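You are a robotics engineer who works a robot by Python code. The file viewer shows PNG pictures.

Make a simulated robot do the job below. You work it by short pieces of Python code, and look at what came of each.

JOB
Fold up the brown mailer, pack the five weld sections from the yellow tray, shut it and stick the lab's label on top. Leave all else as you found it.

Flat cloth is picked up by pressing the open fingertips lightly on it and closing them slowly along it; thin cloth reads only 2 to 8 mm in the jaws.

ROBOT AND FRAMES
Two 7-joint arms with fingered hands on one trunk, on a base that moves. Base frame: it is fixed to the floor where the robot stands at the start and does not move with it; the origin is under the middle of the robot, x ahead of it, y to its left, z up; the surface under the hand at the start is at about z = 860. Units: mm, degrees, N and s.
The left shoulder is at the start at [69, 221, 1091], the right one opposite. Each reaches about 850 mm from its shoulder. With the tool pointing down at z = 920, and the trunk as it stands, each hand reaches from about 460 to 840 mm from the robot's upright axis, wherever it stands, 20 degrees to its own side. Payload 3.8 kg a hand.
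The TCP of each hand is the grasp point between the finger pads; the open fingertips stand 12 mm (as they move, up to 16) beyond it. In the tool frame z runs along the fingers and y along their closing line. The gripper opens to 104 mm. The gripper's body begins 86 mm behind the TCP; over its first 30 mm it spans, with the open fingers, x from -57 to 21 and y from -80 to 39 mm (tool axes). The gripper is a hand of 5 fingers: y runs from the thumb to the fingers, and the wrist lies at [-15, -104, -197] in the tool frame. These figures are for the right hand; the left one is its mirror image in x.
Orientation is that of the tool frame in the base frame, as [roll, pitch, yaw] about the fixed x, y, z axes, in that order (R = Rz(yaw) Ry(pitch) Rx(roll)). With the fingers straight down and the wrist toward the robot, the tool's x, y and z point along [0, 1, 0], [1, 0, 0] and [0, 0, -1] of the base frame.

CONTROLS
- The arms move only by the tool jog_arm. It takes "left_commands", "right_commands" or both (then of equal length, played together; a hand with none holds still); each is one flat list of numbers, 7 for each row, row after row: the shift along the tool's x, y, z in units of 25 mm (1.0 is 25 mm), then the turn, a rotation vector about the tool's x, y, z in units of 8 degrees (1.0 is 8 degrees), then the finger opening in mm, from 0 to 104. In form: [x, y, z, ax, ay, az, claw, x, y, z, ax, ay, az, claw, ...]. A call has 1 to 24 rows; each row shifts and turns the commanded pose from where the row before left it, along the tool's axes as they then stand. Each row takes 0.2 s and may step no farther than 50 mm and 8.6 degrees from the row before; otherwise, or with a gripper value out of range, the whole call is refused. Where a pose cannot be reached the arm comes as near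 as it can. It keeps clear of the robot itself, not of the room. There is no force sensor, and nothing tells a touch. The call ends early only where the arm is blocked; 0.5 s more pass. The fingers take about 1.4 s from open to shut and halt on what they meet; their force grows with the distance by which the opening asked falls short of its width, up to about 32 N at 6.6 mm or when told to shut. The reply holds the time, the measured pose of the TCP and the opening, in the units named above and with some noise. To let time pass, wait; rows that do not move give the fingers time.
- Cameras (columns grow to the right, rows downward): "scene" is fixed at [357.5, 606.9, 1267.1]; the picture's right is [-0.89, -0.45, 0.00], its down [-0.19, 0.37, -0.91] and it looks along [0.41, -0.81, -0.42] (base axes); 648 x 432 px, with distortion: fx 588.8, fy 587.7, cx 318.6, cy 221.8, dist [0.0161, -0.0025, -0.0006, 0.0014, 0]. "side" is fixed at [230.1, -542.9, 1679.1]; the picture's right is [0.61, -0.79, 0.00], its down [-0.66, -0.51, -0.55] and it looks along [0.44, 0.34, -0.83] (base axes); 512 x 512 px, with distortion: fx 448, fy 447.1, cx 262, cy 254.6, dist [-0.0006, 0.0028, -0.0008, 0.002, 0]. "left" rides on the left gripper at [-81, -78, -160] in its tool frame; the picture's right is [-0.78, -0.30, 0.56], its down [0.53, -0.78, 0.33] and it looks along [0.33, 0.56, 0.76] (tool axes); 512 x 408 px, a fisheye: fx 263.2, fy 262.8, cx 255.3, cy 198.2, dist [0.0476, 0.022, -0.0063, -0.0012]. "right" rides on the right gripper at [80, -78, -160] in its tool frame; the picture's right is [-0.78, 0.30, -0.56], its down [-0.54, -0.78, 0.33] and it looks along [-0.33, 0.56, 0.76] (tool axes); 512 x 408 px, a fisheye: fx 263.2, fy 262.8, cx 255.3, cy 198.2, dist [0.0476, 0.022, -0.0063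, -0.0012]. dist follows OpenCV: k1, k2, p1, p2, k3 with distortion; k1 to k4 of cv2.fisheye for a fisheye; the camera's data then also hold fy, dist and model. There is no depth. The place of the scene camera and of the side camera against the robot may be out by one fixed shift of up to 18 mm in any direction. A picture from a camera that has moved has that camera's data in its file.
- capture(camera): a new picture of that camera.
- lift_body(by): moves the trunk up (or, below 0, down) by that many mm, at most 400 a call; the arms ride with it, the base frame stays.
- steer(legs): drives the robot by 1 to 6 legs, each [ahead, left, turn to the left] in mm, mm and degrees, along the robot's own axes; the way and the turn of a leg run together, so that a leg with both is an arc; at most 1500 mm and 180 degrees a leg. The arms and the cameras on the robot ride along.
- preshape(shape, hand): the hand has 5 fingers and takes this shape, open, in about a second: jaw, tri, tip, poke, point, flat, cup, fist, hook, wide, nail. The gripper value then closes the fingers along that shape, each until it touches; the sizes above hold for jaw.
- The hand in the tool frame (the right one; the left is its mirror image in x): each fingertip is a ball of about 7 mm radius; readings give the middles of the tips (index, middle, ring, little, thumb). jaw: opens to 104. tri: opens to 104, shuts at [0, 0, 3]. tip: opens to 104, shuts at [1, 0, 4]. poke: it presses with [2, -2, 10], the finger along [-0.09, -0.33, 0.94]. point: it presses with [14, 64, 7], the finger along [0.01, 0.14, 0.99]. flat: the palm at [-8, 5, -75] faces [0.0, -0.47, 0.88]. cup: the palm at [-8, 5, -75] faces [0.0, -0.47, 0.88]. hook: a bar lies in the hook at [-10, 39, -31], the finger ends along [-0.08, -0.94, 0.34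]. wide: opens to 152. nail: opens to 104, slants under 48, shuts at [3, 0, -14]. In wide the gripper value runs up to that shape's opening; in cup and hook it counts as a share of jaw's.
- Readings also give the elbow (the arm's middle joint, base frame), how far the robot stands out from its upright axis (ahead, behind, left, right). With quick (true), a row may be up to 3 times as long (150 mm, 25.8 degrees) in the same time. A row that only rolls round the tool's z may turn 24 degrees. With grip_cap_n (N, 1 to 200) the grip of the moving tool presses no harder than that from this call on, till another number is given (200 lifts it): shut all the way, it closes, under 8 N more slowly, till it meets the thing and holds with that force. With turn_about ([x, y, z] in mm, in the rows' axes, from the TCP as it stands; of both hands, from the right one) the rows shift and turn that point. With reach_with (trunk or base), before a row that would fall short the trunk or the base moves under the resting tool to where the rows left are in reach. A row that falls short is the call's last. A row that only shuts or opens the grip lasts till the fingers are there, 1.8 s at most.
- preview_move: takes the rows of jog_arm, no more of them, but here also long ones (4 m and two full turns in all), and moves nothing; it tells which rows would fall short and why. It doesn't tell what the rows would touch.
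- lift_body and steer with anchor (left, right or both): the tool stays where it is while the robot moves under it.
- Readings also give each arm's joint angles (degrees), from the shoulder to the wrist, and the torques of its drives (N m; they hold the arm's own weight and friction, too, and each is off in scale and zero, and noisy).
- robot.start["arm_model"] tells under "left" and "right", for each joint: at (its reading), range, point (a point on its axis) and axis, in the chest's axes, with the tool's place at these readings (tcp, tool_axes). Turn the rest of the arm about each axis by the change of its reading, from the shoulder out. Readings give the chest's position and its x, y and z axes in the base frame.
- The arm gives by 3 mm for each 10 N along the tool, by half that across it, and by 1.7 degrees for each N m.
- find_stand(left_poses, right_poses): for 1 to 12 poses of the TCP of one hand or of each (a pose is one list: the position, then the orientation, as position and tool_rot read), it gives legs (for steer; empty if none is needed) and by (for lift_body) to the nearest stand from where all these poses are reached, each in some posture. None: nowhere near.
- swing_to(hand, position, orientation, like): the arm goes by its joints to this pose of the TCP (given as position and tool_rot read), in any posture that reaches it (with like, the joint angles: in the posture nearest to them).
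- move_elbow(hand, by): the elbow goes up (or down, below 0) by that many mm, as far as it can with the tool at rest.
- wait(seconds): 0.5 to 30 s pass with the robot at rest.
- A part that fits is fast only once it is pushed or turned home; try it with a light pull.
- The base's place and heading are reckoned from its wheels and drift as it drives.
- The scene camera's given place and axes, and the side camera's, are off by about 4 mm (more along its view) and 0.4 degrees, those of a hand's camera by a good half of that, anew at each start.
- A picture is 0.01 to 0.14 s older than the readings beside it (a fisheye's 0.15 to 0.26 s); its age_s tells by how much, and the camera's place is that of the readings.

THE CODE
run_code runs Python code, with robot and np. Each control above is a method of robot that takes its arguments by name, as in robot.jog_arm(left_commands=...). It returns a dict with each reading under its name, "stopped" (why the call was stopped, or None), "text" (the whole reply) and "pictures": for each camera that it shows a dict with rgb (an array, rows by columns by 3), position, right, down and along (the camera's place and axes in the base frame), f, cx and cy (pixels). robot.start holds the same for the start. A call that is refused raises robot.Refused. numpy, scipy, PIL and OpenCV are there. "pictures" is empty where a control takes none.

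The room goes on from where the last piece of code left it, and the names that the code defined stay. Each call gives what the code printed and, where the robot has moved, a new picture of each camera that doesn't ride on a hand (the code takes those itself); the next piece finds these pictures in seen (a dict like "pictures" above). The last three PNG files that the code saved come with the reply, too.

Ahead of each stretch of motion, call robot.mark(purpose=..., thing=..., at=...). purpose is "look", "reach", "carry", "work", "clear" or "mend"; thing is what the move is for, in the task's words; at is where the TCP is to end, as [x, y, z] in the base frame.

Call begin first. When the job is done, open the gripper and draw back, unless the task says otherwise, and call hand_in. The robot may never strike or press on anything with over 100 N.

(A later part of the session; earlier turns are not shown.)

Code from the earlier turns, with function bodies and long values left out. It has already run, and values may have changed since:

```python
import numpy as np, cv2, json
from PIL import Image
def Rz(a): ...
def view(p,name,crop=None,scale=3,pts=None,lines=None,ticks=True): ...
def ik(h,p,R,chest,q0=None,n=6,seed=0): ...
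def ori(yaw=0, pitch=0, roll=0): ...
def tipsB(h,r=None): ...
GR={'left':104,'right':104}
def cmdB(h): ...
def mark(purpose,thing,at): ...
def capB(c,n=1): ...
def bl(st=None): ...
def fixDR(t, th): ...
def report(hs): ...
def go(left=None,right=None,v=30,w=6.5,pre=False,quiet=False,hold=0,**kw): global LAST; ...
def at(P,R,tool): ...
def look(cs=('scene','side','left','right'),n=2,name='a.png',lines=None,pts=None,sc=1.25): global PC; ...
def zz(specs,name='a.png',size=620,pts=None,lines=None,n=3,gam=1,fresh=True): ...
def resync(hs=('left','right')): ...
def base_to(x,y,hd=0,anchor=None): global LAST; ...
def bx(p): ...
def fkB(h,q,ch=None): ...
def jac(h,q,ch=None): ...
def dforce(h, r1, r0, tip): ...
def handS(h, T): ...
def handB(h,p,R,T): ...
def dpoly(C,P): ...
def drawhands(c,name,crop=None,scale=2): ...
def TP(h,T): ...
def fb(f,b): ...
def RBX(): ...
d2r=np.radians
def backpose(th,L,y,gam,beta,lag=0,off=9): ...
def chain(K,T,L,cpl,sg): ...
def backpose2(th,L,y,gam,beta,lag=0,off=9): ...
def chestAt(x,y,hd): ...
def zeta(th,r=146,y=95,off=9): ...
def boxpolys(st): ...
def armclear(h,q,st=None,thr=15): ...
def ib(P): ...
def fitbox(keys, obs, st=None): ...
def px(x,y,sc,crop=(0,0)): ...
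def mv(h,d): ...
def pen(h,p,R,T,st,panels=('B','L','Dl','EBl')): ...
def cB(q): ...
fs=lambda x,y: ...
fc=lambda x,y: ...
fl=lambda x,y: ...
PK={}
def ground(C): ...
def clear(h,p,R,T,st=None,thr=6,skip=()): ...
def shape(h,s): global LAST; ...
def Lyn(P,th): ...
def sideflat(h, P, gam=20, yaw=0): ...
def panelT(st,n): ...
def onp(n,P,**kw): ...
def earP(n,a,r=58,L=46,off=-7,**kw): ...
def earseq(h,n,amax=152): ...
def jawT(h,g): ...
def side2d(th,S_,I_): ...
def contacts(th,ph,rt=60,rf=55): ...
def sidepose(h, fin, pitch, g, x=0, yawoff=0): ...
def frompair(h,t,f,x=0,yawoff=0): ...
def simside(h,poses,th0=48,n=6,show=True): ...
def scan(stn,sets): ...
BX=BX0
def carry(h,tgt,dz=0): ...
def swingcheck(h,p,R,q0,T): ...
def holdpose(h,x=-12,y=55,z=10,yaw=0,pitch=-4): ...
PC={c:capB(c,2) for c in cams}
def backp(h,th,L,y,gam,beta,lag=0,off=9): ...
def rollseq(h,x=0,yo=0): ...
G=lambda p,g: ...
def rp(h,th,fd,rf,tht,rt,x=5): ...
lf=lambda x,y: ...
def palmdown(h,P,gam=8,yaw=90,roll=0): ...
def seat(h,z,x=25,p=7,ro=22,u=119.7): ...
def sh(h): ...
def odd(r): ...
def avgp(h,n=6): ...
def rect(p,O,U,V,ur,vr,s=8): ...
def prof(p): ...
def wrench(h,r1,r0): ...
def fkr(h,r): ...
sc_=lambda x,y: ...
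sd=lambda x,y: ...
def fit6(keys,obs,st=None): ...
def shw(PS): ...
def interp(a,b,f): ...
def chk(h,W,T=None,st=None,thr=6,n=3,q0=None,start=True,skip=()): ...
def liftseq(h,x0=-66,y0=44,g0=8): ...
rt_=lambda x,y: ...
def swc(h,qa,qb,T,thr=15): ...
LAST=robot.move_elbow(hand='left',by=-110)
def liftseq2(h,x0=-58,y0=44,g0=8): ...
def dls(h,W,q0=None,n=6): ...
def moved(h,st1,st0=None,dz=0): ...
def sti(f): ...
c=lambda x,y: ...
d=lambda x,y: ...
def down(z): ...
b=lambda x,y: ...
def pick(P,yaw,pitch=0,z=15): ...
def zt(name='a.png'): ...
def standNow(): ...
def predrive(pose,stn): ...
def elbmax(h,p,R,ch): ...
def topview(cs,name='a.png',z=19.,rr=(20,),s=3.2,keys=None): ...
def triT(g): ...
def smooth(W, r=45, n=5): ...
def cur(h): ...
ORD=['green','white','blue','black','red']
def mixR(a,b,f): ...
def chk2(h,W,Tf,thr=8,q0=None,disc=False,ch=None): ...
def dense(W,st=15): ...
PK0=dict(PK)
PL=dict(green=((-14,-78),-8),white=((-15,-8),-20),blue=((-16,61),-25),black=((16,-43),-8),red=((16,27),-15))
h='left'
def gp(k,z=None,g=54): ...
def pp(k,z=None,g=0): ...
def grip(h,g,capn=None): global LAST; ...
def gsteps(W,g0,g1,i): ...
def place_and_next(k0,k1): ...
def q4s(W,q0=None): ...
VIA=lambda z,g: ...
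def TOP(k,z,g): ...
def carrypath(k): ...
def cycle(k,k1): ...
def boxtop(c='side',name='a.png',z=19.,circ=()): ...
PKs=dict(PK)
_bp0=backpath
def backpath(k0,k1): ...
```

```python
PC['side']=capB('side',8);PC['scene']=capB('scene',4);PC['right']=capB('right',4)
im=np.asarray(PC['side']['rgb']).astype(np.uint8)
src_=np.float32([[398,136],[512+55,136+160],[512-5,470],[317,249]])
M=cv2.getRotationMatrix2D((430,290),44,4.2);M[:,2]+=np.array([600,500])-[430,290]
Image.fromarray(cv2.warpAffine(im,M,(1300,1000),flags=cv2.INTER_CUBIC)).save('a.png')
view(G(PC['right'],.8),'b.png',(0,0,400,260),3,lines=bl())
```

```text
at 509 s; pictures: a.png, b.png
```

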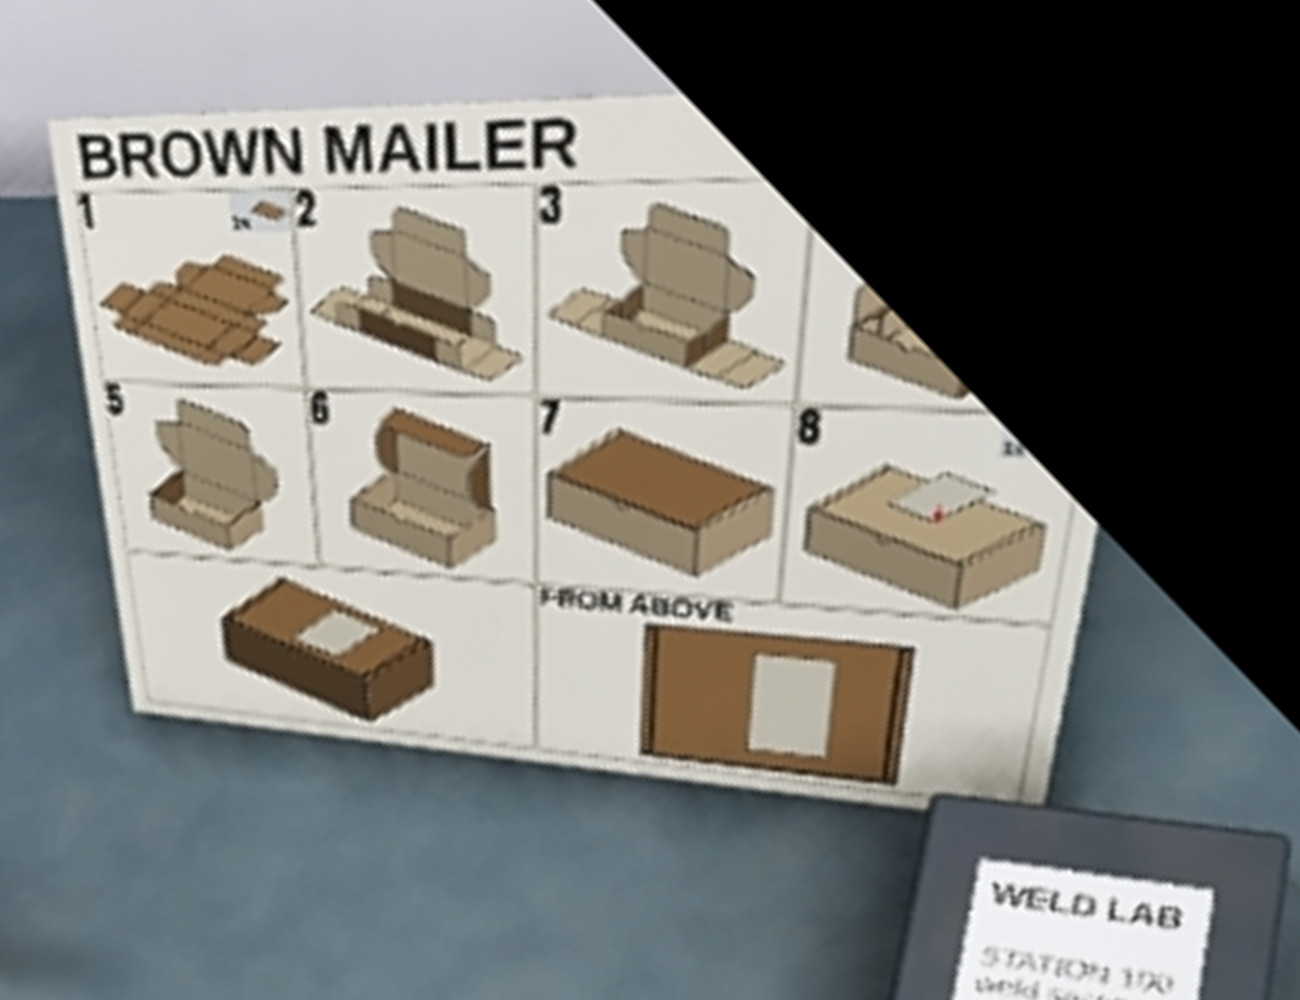

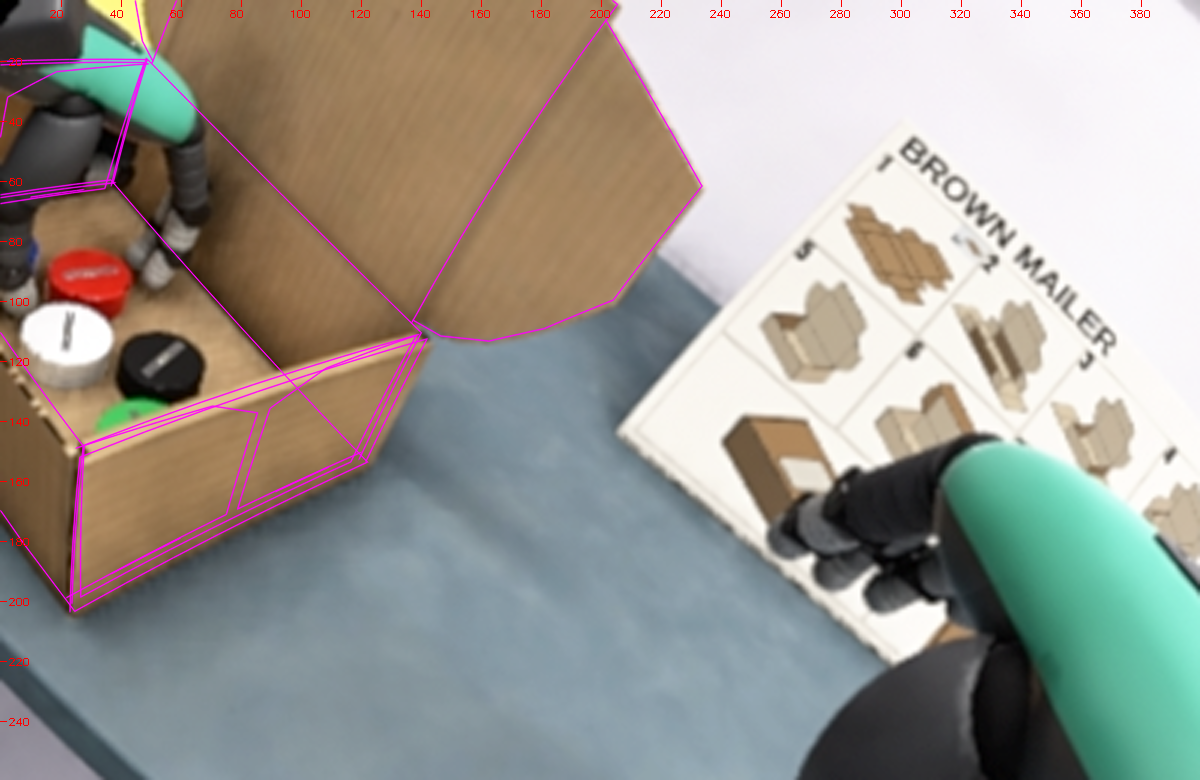

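```python
def triH(h,g):
    T=triT(g).copy();T[:2,2]=4.2;T[4,2]=3.2
    if h=='right':T[:,0]*=-1
    return T
def dustR(h,be,ga):
    s=1 if h=='left' else -1;b,g=d2r(be),d2r(ga)
    y=np.array([np.cos(b),s*np.sin(b),0]);z=np.array([np.sin(b)*np.cos(g),-s*np.cos(b)*np.cos(g),-np.sin(g)])
    return RBX()@np.c_[np.cross(y,z),y,z]
def dust(h,L,D,be,ga,g=0,r=47,s_=108):
    s=1 if h=='left' else -1;n='D'+h[0];R=dustR(h,be,ga)
    return at(bx(onp(n,(157.5+s_,s*(112.5+r),1.5),**{'L':L,n:D})),R,(0,0,3.7)),R,g
print(onp('Dl',(265.5,159.5,1.5)),onp('Dl',(265.5,159.5,1.5),L=50,Dl=90))
SEQ=[(-3,0,20,25),(-3,20,35,25),(-3,45,50,26),(-3,70,60,28),(-2,97,66,30),(15,97,66,31),(32,95,66,33),(50,93,66,36)]
for stn in((-680,44,-4.4),(-650,42,-4.4)):
    ch=chestAt(*stn);print(stn)
    for hh in('left','right'):
        q=np.array([20,45,0,100,70,-60,0.])
        for L,D,be,ga in SEQ:
            p,R,_=dust(hh,L,D,be,ga);e,q=ik(hh,p,R,ch,q,n=1);pts=fkB(hh,q,ch)[2]
            print(' ',hh,L,D,round(e),q.round().astype(int).tolist(),'elb',pts[3].round(),'wr',ib(pts[5]).round(),clear(hh,p,R,triH(hh,3),dict(BX,L=L,Dl=D,Dr=D),14) if stn[0]==-680 and hh=='left' else '')
```

```text
[ 84.3405118 159.5       188.3419604] [-34.44381751 112.5        113.91697302]
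(-680, 44, -4.4)
  left -3 0 0 [47, 23, -13, 80, 56, -51, 49] elb [-416.  356.  137.] wr [-78. 301. 260.] middle3/Dl:-1 thumb3/Dl:-0 index3/Dl:0 index2/Dl:10 middle2/Dl:12
  left -3 20 0 [39, 18, -11, 95, 27, -53, 73] elb [-444.  335.  101.] wr [-126.  251.  261.] middle3/Dl:-1 thumb3/Dl:-0 index3/Dl:0 index2/Dl:12 ring2/Dl:13 middle2/Dl:14
  left -3 45 0 [34, 8, -11, 104, -2, -62, 88] elb [-461.  284.   78.] wr [-160.  186.  265.] thumb3/Dl:-0 middle3/Dl:-0 index3/Dl:0 ring2/Dl:13 index2/Dl:13
  left -3 70 0 [34, 2, -16, 106, -19, -70, 97] elb [-463.  250.   76.] wr [-172.  130.  272.] index3/Dl:-1 thumb3/Dl:-0 middle3/Dl:1 thumb2/Dl:9 ring2/Dl:13 ring3/Dl:14
  left -2 97 0 [36, -3, -21, 103, -30, -76, 103] elb [-457.  225.   82.] wr [-173.   85.  278.] index3/Dl:-4 thumb3/Dl:-2 middle3/Dl:1 thumb2/Dl:2 index2/Dl:13
  left 15 97 0 [30, -1, -22, 109, -31, -78, 103] elb [-481.  232.   66.] wr [-201.   85.  263.] index3/Dl:-4 thumb3/Dl:-2 middle3/Dl:1 thumb2/Dl:1 index2/Dl:13
  left 32 95 0 [25, 0, -24, 113, -32, -79, 103] elb [-504.  241.   54.] wr [-222.   85.  244.] index3/Dl:-4 thumb3/Dl:-1 middle3/Dl:1 thumb2/Dl:4 index2/Dl:13 ring2/Dl:13 ring3/Dl:14
  left 50 93 0 [21, 1, -25, 114, -33, -79, 104] elb [-523.  248.   46.] wr [-234.   84.  220.] index3/Dl:-4 thumb3/Dl:-1 middle3/Dl:2 thumb2/Dl:5 index2/Dl:13
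  right -3 0 0 [47, 24, -13, 80, 56, -51, 49] elb [-467. -305.  136.] wr [ -78. -301.  260.] 
  right -3 20 0 [38, 18, -10, 96, 27, -54, 73] elb [-491. -279.  100.] wr [-126. -251.  261.] 
  right -3 45 0 [34, 8, -11, 105, -2, -62, 88] elb [-500. -226.   77.] wr [-160. -186.  265.] 
  right -3 70 0 [34, 2, -16, 106, -20, -70, 97] elb [-497. -193.   75.] wr [-172. -130.  272.] 
  right -2 97 0 [36, -3, -20, 103, -30, -76, 103] elb [-487. -168.   82.] wr [-173.  -85.  278.] 
  right 15 97 0 [30, -1, -22, 109, -31, -78, 103] elb [-512. -172.   66.] wr [-201.  -85.  263.] 
  right 32 95 0 [25, 0, -23, 113, -32, -79, 103] elb [-536. -176.   53.] wr [-222.  -85.  244.] 
  right 50 93 0 [21, 1, -24, 114, -33, -79, 103] elb [-556. -182.   45.] wr [-233.  -84.  220.] 
(-650, 42, -4.4)
  left -3 0 0 [42, 27, -13, 89, 56, -51, 54] elb [-408.  373.  125.] wr [-78. 301. 260.] 
  left -3 20 0 [34, 21, -10, 103, 27, -55, 76] elb [-434.  347.   91.] wr [-126.  251.  261.] 
  left -3 45 0 [30, 11, -12, 112, -2, -65, 91] elb [-449.  297.   68.] wr [-160.  186.  265.] 
  left -3 70 0 [30, 5, -18, 113, -19, -74, 99] elb [-448.  263.   66.] wr [-172.  130.  272.] 
  left -2 97 0 [33, 0, -23, 110, -29, -80, 104] elb [-441.  236.   72.] wr [-173.   85.  278.] 
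  left 15 97 0 [27, 1, -25, 116, -31, -82, 104] elb [-465.  245.   58.] wr [-201.   85.  263.] 
  left 32 95 0 [22, 3, -26, 119, -32, -83, 105] elb [-488.  254.   47.] wr [-222.   85.  244.] 
  left 50 93 0 [18, 5, -27, 120, -33, -82, 105] elb [-508.  263.   40.] wr [-234.   84.  220.] 
  right -3 0 0 [41, 26, -11, 89, 55, -53, 53] elb [-460. -316.  120.] wr [ -78. -301.  260.] 
  right -3 20 0 [33, 20, -9, 103, 26, -56, 75] elb [-483. -286.   88.] wr [-126. -251.  261.] 
  right -3 45 0 [29, 9, -11, 112, -2, -65, 89] elb [-491. -234.   66.] wr [-160. -186.  265.] 
  right -3 70 0 [30, 3, -17, 113, -20, -73, 98] elb [-485. -201.   65.] wr [-172. -130.  272.] 
  right -2 97 0 [32, -1, -22, 110, -30, -80, 102] elb [-475. -176.   70.] wr [-173.  -85.  278.] 
  right 15 97 0 [26, 0, -24, 116, -32, -81, 103] elb [-500. -180.   56.] wr [-201.  -85.  263.] 
  right 32 95 0 [21, 2, -25, 120, -33, -82, 103] elb [-525. -185.   45.] wr [-222.  -85.  244.] 
  right 50 93 0 [17, 3, -26, 120, -34, -82, 104] elb [-547. -191.   39.] wr [-233.  -84.  220.]
at 509 s; pictures: none, as the robot has not moved
```

```python
h='left'
W=smooth([cur(h),pp('red',44,50),(bx((-12,45,125)),RBX()@ori(-14,2),50)],r=10)
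mark('clear','weld section (red)',W[-1][0])
go(left=W,v=30)
stn=(-680,44,-4.4);s0=standNow()
for t in np.linspace(0,1,6):
    s_=np.array(s0)+(np.array(stn)-s0)*t;M=Rz(s_[2]-s0[2])
    for hh in('left','right'):
        p,R=cmdB(hh);pq=M@(p-[s0[0],s0[1],0])+[s_[0],s_[1],0];t_=clear(hh,pq,M@R,triH(hh,50) if hh=='left' else jawT(hh,104),None,25)
        if t_ or t==1:print(round(t,1),hh,pq.round(),t_)
```

```text
left pos [-67.3  41.6 123.1] err [ 2.  -0.5 -1.9] [0.4 0.1 0.4] grip 50.8 q [  55   35  -52  131   33 -102   58] elb [-197.  381.  171.]
   tips [[-39.5, 22.7, 119.8], [-33.3, 39.7, 120.6], [-67.1, 67.5, 177.2], [-66.3, 79.4, 185.2], [-98.3, 51.0, 118.3]]
1.0 left [-252.   70.  125.] 
1.0 right [-268. -284.  150.]
at 511 s; pictures: scene, side
```

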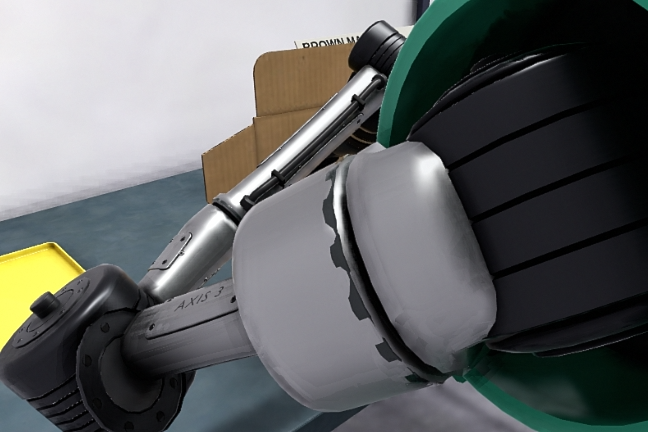

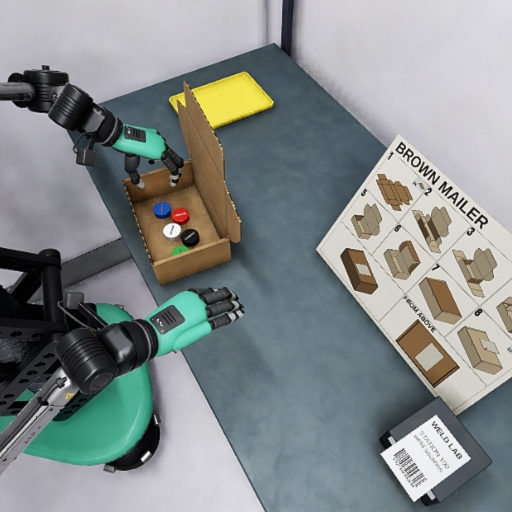

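```python
mark('reach','lid flaps of the mailer',[-252,70,125])
base_to(*stn);shape('right','tri');resync()
report(['left','right'])
look(lines=bl())
```

```text
base None [-676.4   42.1    0. ] -4.5
resync diff left [-2.8 -0.3  0.4]
left pos [-242.9   66.5  123.6] err [ 1.2  0.6 -0.2] [0.2 0.1 0.2] grip 50.8 q [  55   35  -52  131   33 -102   58] elb [-404.  392.  169.]
   tips [[-213.5, 50.2, 120.2], [-208.9, 67.6, 121.0], [-244.8, 92.2, 177.7], [-245.1, 104.1, 185.8], [-274.6, 73.2, 118.9]]
right pos [-264.6 -287.3  145.4] err [-0.1 -0.4  0.1] [-0.  -0.1 -0.1] grip 102.1 q [-20  56  33 136  67 -56   2] elb [-714. -428.  174.]
   tips [[-213.7, -263.7, 163.2], [-207.9, -280.1, 162.1], [-281.4, -318.5, 192.0], [-280.5, -330.0, 192.9], [-316.3, -302.0, 122.8]]
at 514 s; pictures: scene, side, a.png
```

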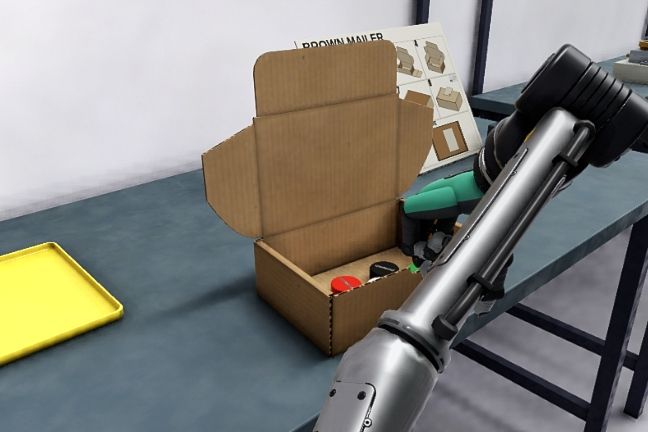

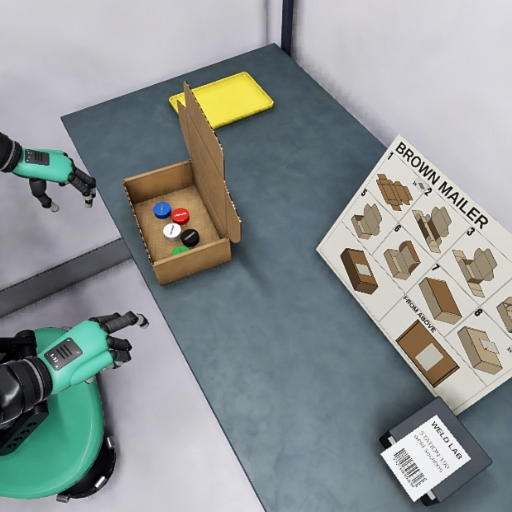

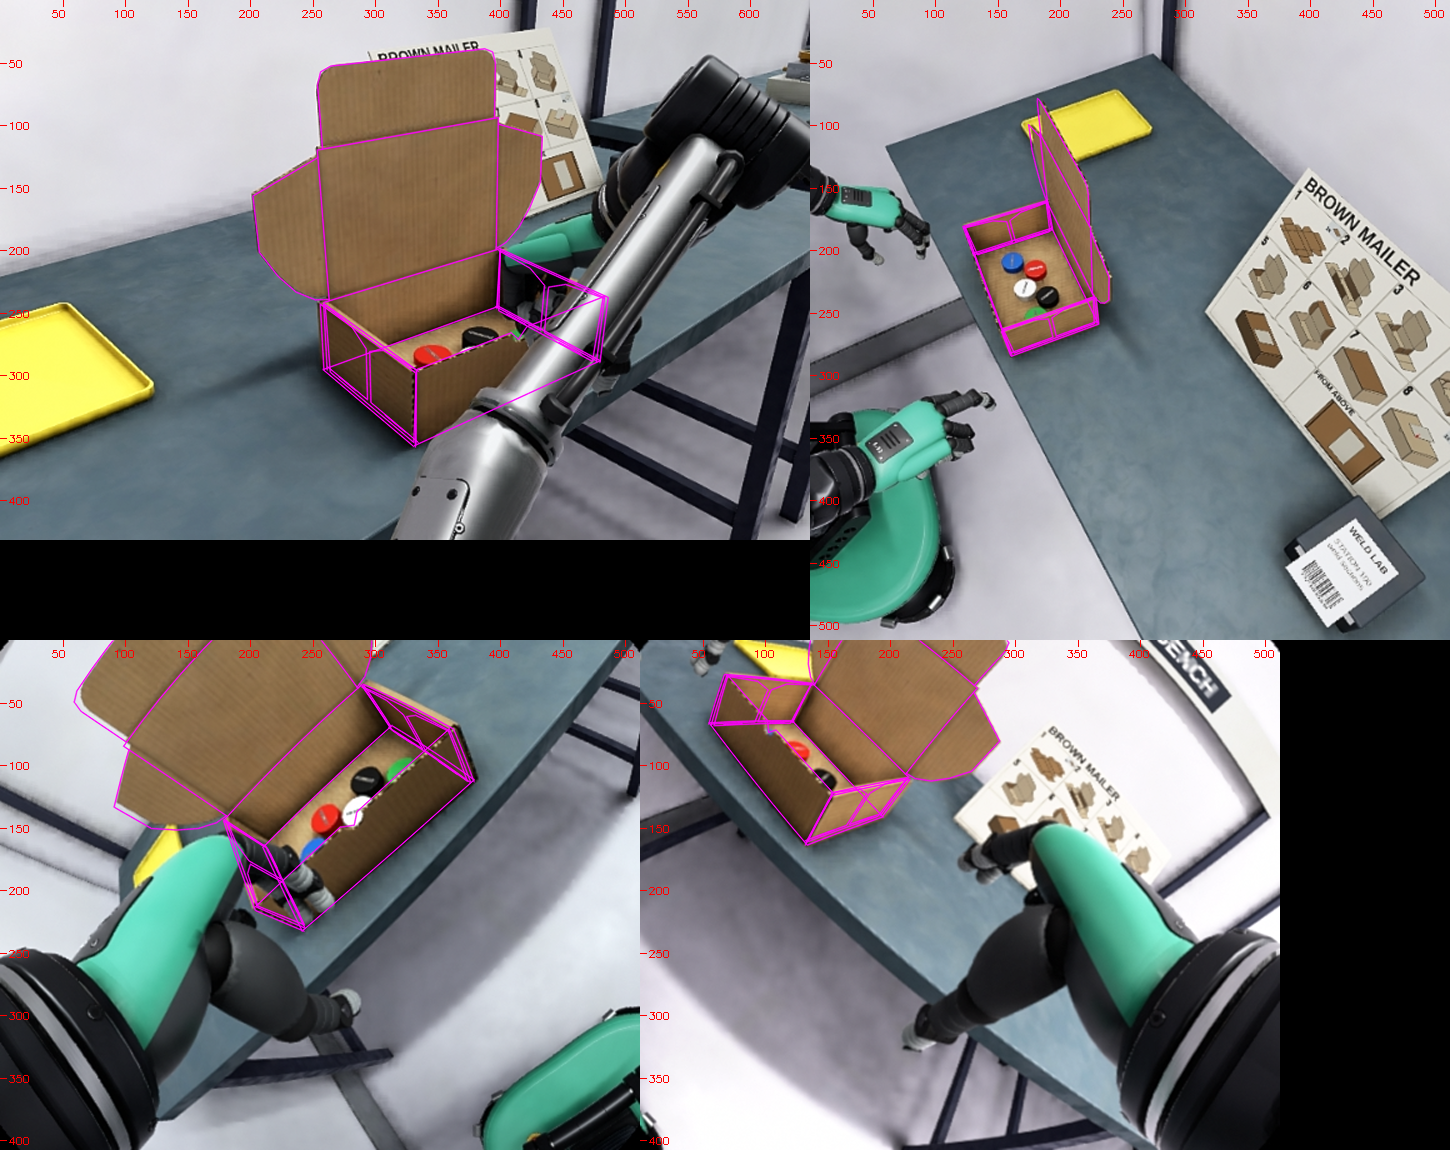

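```python
PC['left']=capB('left',4);PC['right']=capB('right',4)
view(G(PC['left'],.7),'a.png',(50,0,400,250),4)
view(G(PC['right'],.7),'b.png',(40,0,310,180),5)
```

```text
at 514 s; pictures: a.png, b.png
```

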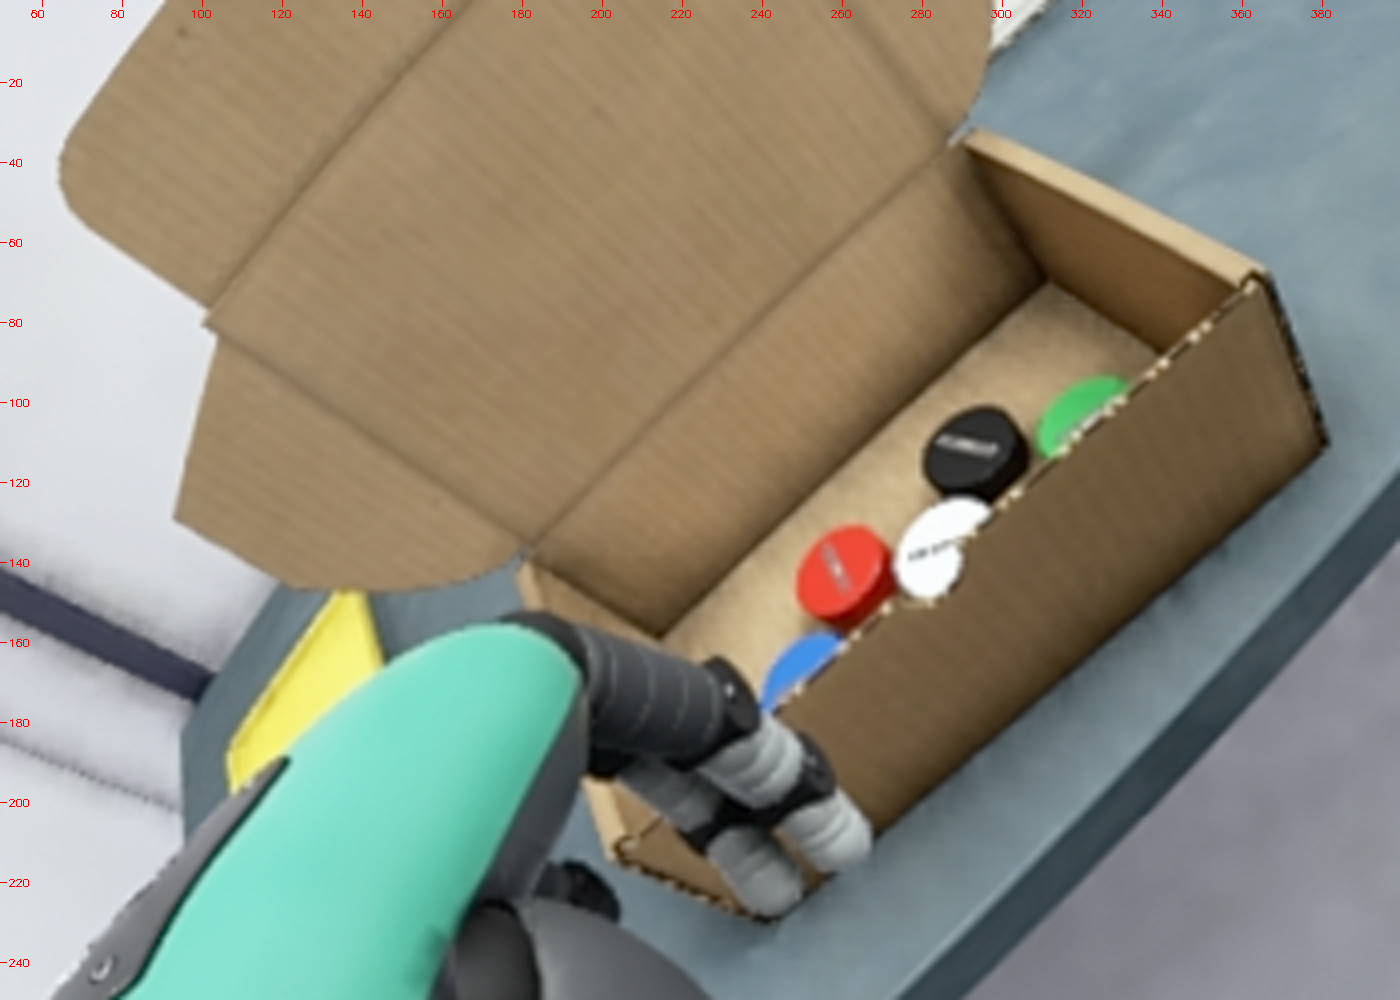

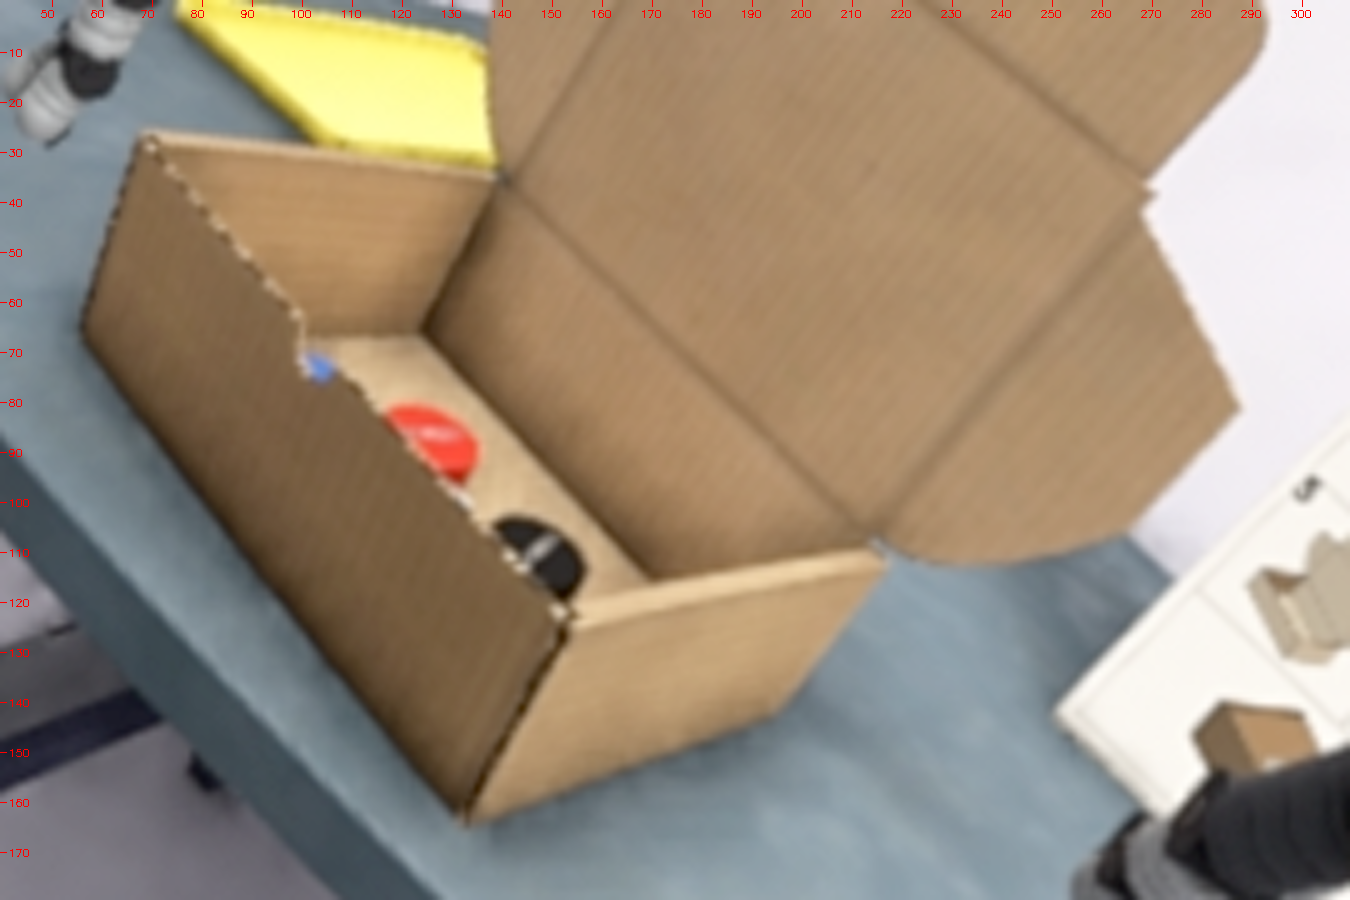

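```python
c=lambda x,y:px(x,y,4,(50,0));d=lambda x,y:px(x,y,5,(40,0))
oL=[('left',c(1326,443),'Or',0),('left',c(1268,276),'Or',1),('left',c(975,128),'Or',2),('left',c(612,856),'Ol',1),('left',c(520,570),'Ol',2),('left',c(203,325),'L',2),('left',c(174,518),'Dl',5)]
oR=[('right',d(466,824),'Or',0),('right',d(569,628),'Or',1),('right',d(884,564),'Or',2),('right',d(778,710),'Or',3),('right',d(81,333),'Ol',0),('right',d(142,135),'Ol',1),('right',d(1157,192),'L',1),('right',d(1241,408),'Dr',5)]
b0=dict(BX,zs=1.5,z=0)
sL=fitbox(['x','y','yaw','z'],oL,b0);sR=fitbox(['x','y','yaw','z'],oR,b0);sB=fitbox(['x','y','yaw','L','Dl','Dr'],oL+oR,b0);print({k:BX[k] for k in('x','y','yaw','L')})
```

```text
{'x': -60.7, 'y': -7.6, 'yaw': -5.2, 'z': 0.7} res [ 0.6  0.9 -0.9 -0.3 -0.   0.4  1.   0.1 -0.3 -0.2  0.  -0.5 -0.6 -0.2]
{'x': -59.9, 'y': -4.8, 'yaw': -5.1, 'z': 0.3} res [-0.4  0.   0.7 -0.6  0.4 -0.3 -0.8  0.4 -0.4  0.1  0.1 -0.1 -0.4  0.7
  0.5 -0.1]
{'x': -60.3, 'y': -6.7, 'yaw': -5.3, 'L': -2.4, 'Dl': -2.2, 'Dr': 5.6} res [-0.   1.6 -1.6  0.7 -0.3  1.   0.6  0.5 -0.4  0.2 -0.1  0.6 -0.4 -0.1
 -0.2  1.1  0.9  0.5  0.9  0.8 -0.3  1.5  0.1  0.8  0.6  0.6 -0.   1.4
 -0.2  0.5]
{'x': -60.8, 'y': -3.7, 'yaw': -4.4, 'L': -3.1}
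at 514 s; pictures: none, as the robot has not moved
```

```python
fixDR(np.array([-60.3,-6.3]),-5.15);BX.update(L=-2.8,Dl=0,Dr=0)
def appr(hh):
    s=1 if hh=='left' else -1;pre=dust(hh,-2.8,0,20,25,44,r=88);c0=cur(hh)
    via=(bx((0,s*222,182)),interp(c0,pre,.8)[1],44)
    return smooth([c0,via,pre],r=70,n=7)
WL,WR=appr('left'),appr('right')
WL=[(w[0],w[1],44) for w in WL];WR=[(w[0],w[1],44) for w in WR]
for hh,W in(('left',WL),('right',WR)): chk2(hh,dense([cur(hh)]+W+[dust(hh,-2.8,0,20,25,44)]),lambda g:triH(hh,g),thr=16)
SEQ=[(-2.8,0,20,25),(-2.8,12,30,25),(-2.8,28,41,25),(-2.8,45,50,26),(-2.8,70,59,28),(-1,97,65,30),(15,97,65,31),(32,95,65,33),(50,93,65,36)]
go(left=WL+[dust('left',*x) for x in SEQ],right=WR+[dust('right',*x) for x in SEQ],pre=True)
```

```text
e0 elbow y 461 [49, 30, -20, 81, 62, -46, 52] {'ring2/Dl': (14.0, 21)}
e0 elbow y 448 [47, 28, -17, 83, 58, -48, 53] {'ring2/Dr': (14.0, 17)}
26 rows; every row is in reach
left fingertips at the last pose, as now bent (base frame): [[660.0, 125.0, 982.0], [654.0, 133.0, 968.0], [588.0, 155.0, 989.0], [579.0, 163.0, 984.0], [605.0, 90.0, 975.0]]
right fingertips at the last pose, as now bent (base frame): [[529.0, -144.0, 982.0], [520.0, -144.0, 967.0], [469.0, -75.0, 987.0], [460.0, -73.0, 980.0], [530.0, -27.0, 977.0]]
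at 514 s; pictures: scene, side
```

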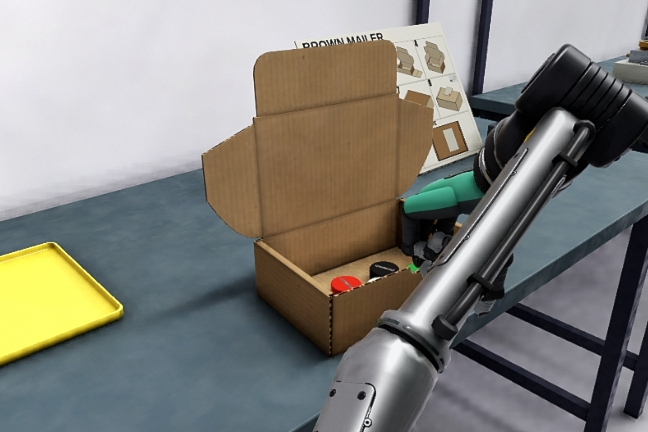

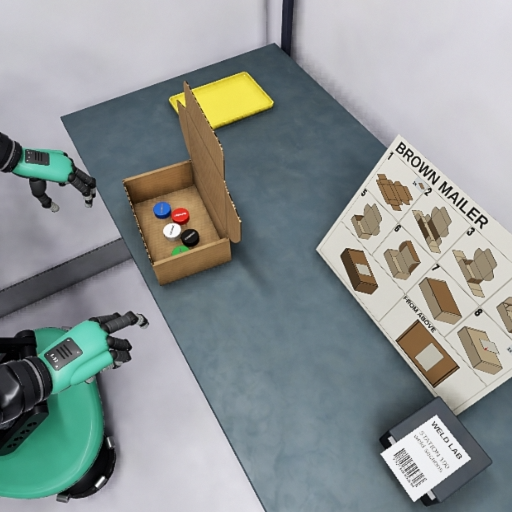

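```python
mark('reach','lid flaps of the mailer',WL[-1][0])
GR['left']=44;GR['right']=44
go(left=WL,right=WR,v=36)
for hh in('left','right'):print(ib(tipsB(hh)).round(1).tolist())
look(lines=bl())
```

```text
left pos [ 38.6 192.2 188. ] err [ 1.4 -0.8 -1.9] [ 0.2 -0.1  0.3] grip 43.4 q [ 48  32 -17  78  67 -48  46] elb [-420.  391.  155.]
   tips [[68.3, 192.2, 194.5], [67.1, 200.0, 178.5], [15.6, 249.3, 189.2], [10.8, 258.9, 181.2], [11.1, 181.4, 186.7]]
right pos [   5.5 -212.2  191.4] err [-0.5  0.9  1.5] [-0.1  0.1 -0. ] grip 43.4 q [ 47  33 -17  81  66 -48  49] elb [-476. -350.  154.]
   tips [[33.8, -218.2, 196.4], [31.7, -224.5, 181.8], [-26.0, -264.1, 192.1], [-30.9, -272.5, 185.0], [-20.1, -196.7, 190.1]]
[[113.7, 205.3, 194.5], [111.8, 212.9, 178.5], [56.8, 258.1, 189.2], [51.3, 267.3, 181.2], [57.5, 190.1, 186.7]]
[[110.7, -206.6, 196.4], [109.2, -213.1, 181.8], [54.7, -257.0, 192.1], [50.4, -265.8, 185.0], [55.4, -189.3, 190.1]]
at 517 s; pictures: scene, side, a.png
```

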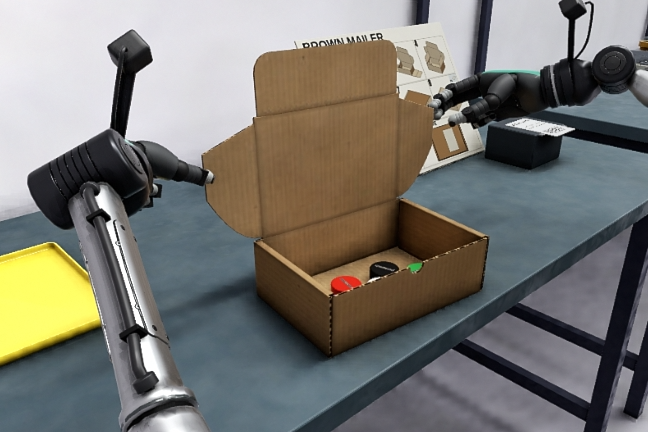

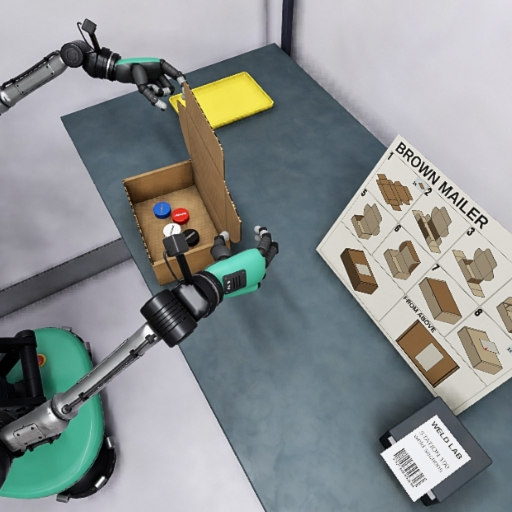

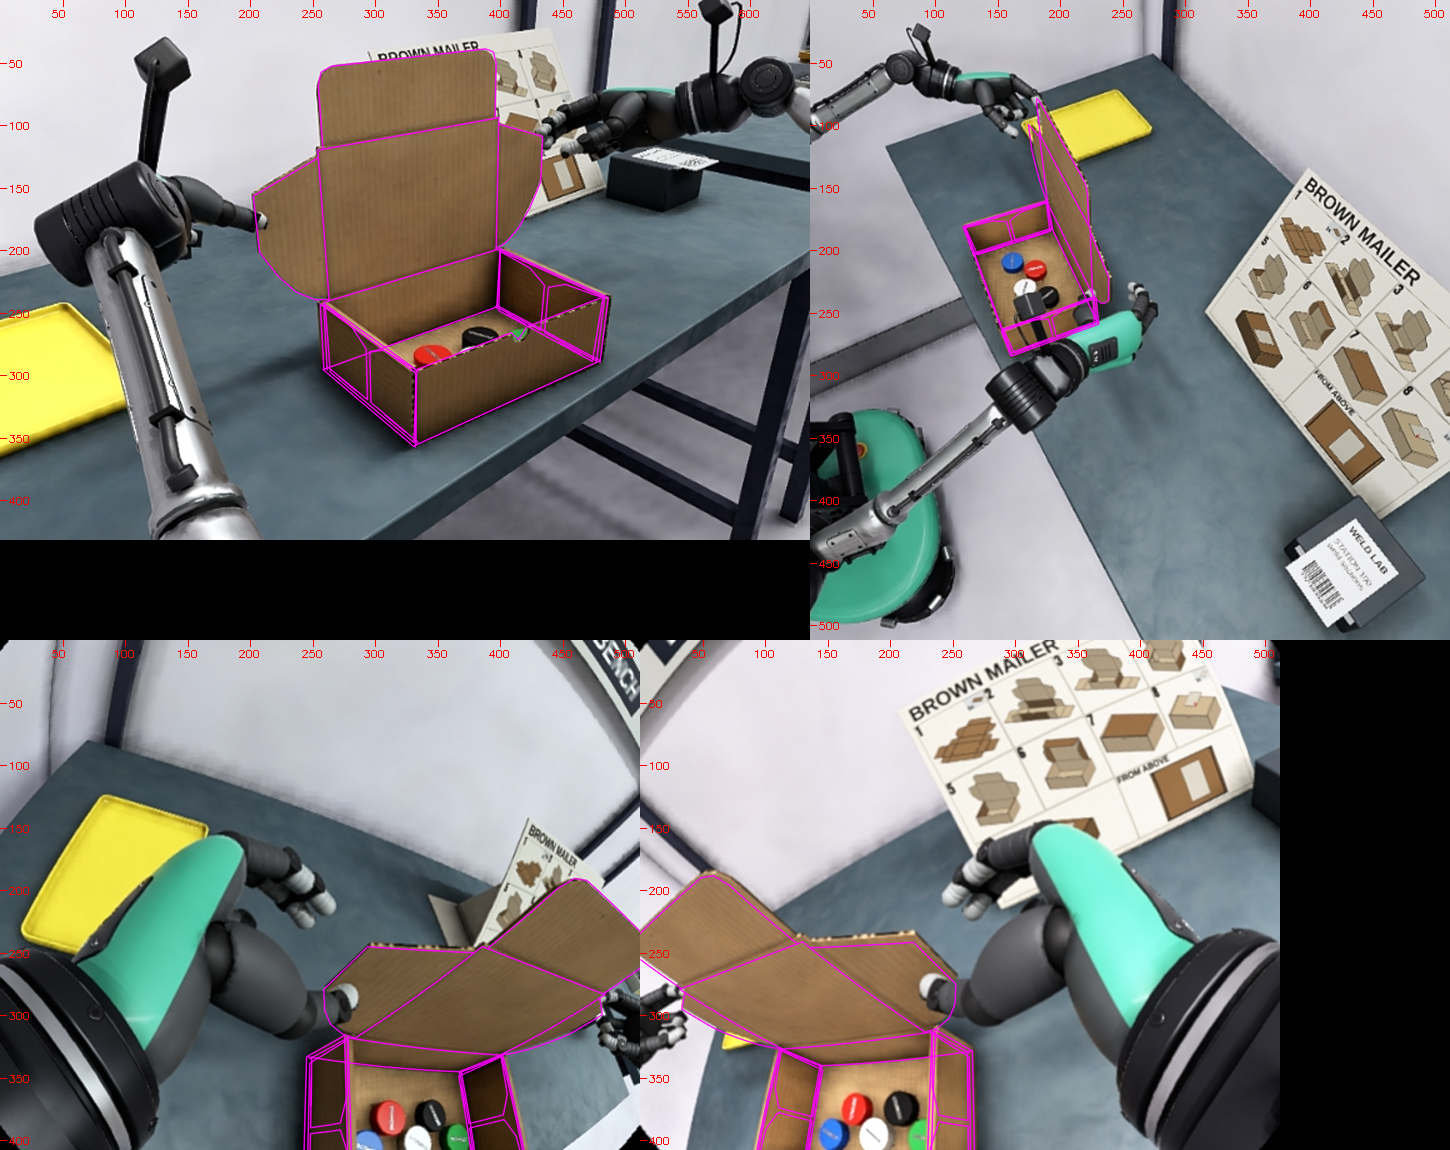

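```python
CARD=capB('right',8)
wl,wr=dust('left',-2.8,0,20,25,44),dust('right',-2.8,0,20,25,44)
wr=(wr[0]+RBX()@np.array([1.5,0,-1]),wr[1],44)
mark('reach','lid flaps of the mailer',wl[0])
go(left=[wl],right=[wr],v=16,quiet=True)
def grip2(g,capn=None):
    global LAST
    LAST=robot.jog_arm(left_commands=[0,0,0,0,0,0,float(g)],right_commands=[0,0,0,0,0,0,float(g)],**({} if capn is None else dict(grip_cap_n=capn)));GR['left']=GR['right']=g
grip2(0,20);report(['left','right'])
for hh in('left','right'):print(ib(tipsB(hh)).round(1).tolist())
look(lines=bl())
```

```text
left pos [ 35.9 151.9 189.8] err [ 1.8 -0.2 -0.1] [ 0.2 -0.   0.2] grip 0.0 q [ 49  30 -20  81  61 -46  53] elb [-414.  376.  148.]
   tips [[39.1, 144.4, 198.9], [39.6, 154.5, 177.7], [11.4, 217.3, 194.8], [8.3, 226.7, 186.7], [27.0, 146.5, 188.7]]
right pos [   9.8 -171.4  191. ] err [-0.8  0.9  2.1] [-0.3  0.2  0.1] grip 0.0 q [ 48  30 -20  83  59 -47  55] elb [-471. -337.  148.]
   tips [[16.5, -166.7, 198.0], [13.7, -172.6, 183.3], [-24.0, -231.9, 195.4], [-27.0, -239.8, 187.5], [3.3, -165.0, 191.0]]
[[88.3, 155.3, 198.9], [88.0, 165.5, 177.7], [55.0, 225.9, 194.8], [51.2, 235.0, 186.7], [76.0, 156.5, 188.7]]
[[89.6, -156.6, 198.0], [87.3, -162.7, 183.3], [54.2, -224.7, 195.4], [51.8, -232.8, 187.5], [76.3, -155.9, 191.0]]
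at 522 s; pictures: scene, side, a.png
```

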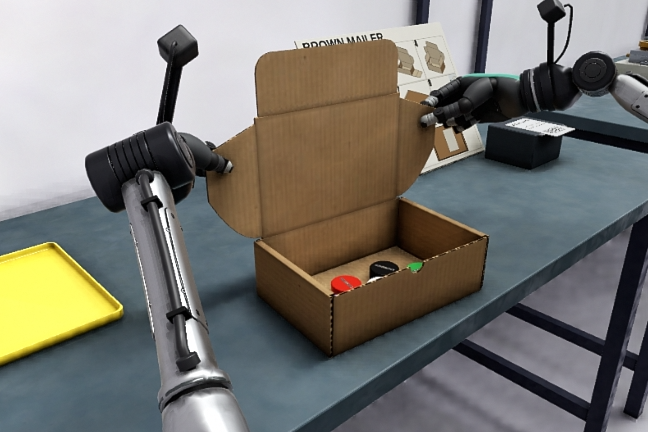

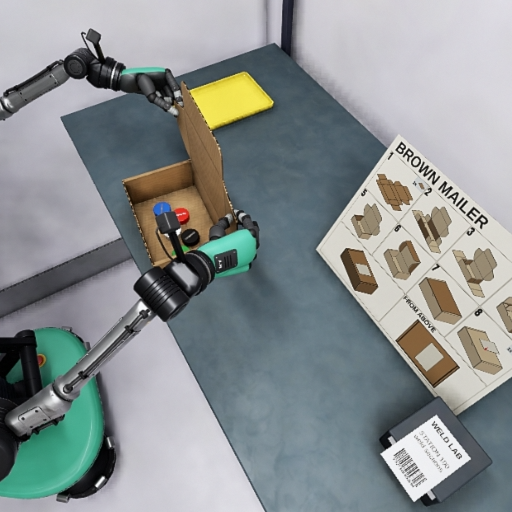

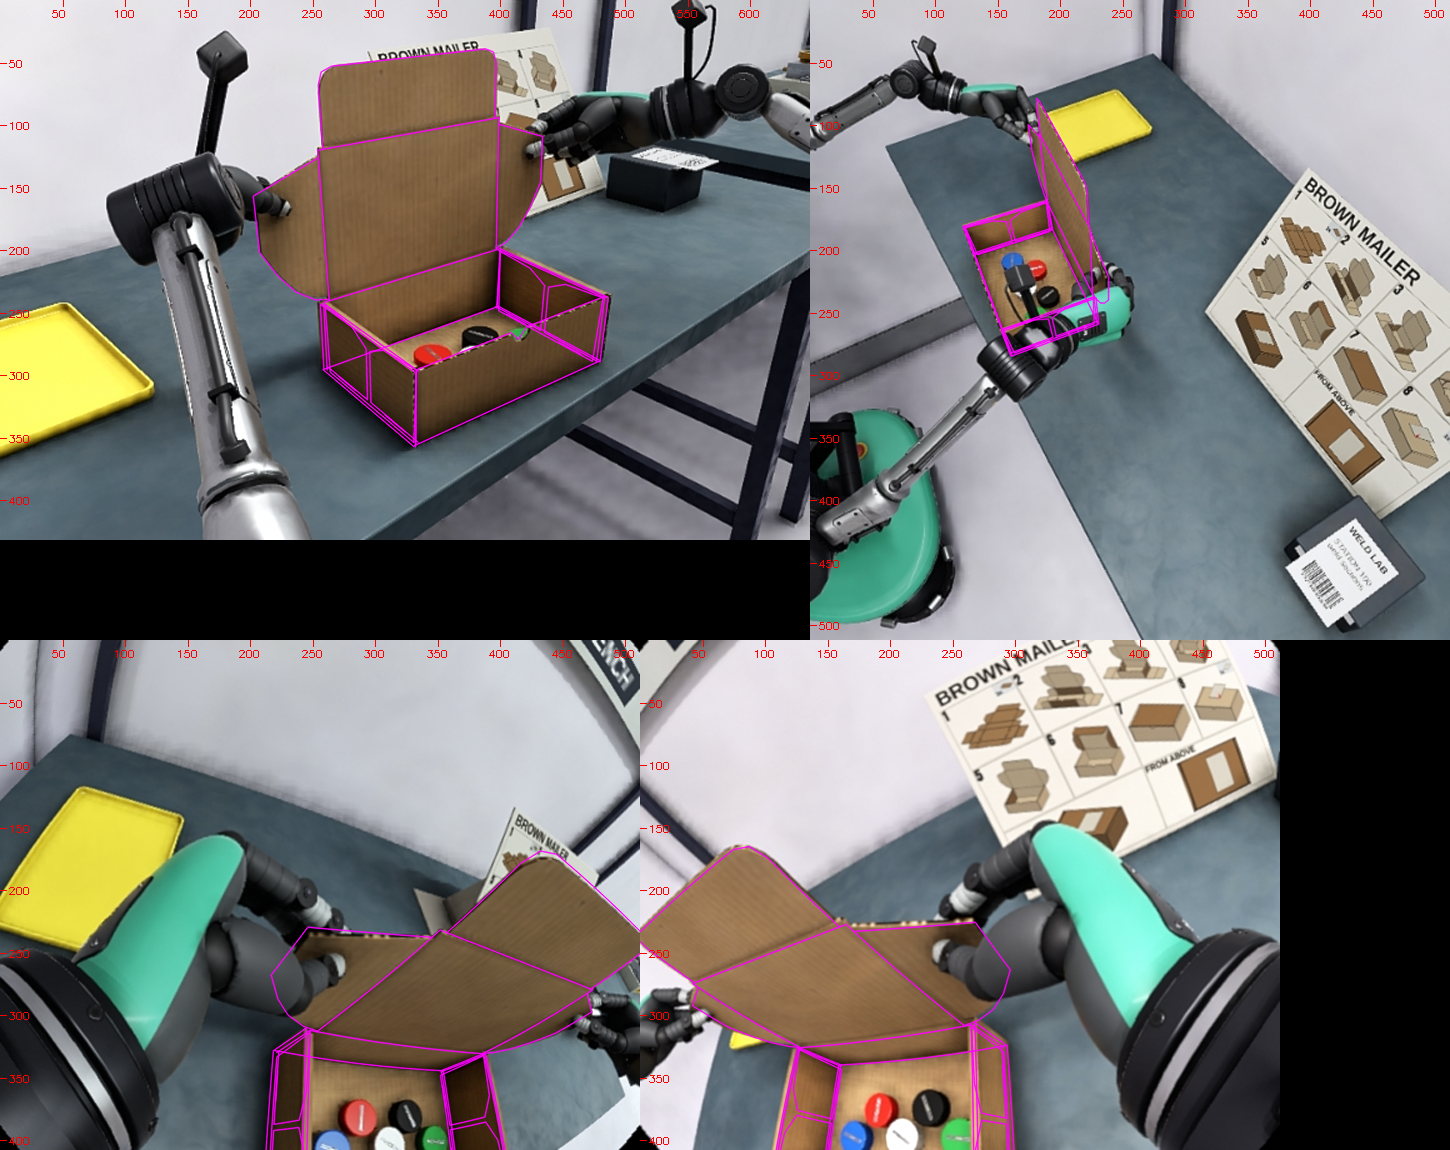

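```python
OFF={'left':np.array([-.5,0,-1.2]),'right':np.array([1.2,0,-2.2])}
def dd(hh,x): p,R,g=dust(hh,*x);return p+RBX()@OFF[hh],R,0
S1=[(-2.8,10,29,25),(-2.8,22,38,25),(-2.8,35,45,25.5),(-2.8,50,52,26.5)]
mark('work','lid flaps of the mailer',dd('left',S1[-1])[0])
go(left=[dd('left',x) for x in S1],right=[dd('right',x) for x in S1],v=7,w=5)
for hh in('left','right'):print(ib(tipsB(hh)).round(1).tolist())
look(lines=bl(dict(BX,Dl=50,Dr=50)))
```

```text
left pos [ -5.5 142.2 192.7] err [-0.4  5.   2.1] [-0.1 -0.3  0.5] grip 0.0 q [ 36  19 -20 107  -1 -64 102] elb [-453.  330.   92.]
   tips [[0.9, 140.0, 195.8], [-3.8, 144.5, 184.9], [-60.1, 186.4, 199.8], [-69.4, 190.1, 190.7], [-10.9, 134.4, 190.8]]
right pos [ -26.7 -155.5  191.2] err [-1.1 -3.9  1.6] [ 0.  -0.3 -0.5] grip 0.0 q [ 36  18 -20 107  -3 -65 102] elb [-495. -278.   89.]
   tips [[-18.5, -155.1, 198.1], [-24.1, -159.1, 182.0], [-87.9, -190.1, 197.3], [-96.1, -194.0, 189.1], [-29.6, -147.6, 190.7]]
[[50.5, 148.0, 195.8], [45.5, 152.1, 184.9], [-13.9, 189.6, 199.8], [-23.4, 192.6, 190.7], [39.2, 141.5, 190.8]]
[[53.8, -147.7, 198.1], [48.5, -152.1, 182.0], [-12.7, -188.0, 197.3], [-20.6, -192.5, 189.1], [42.1, -141.1, 190.7]]
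at 524 s; pictures: scene, side, a.png
```

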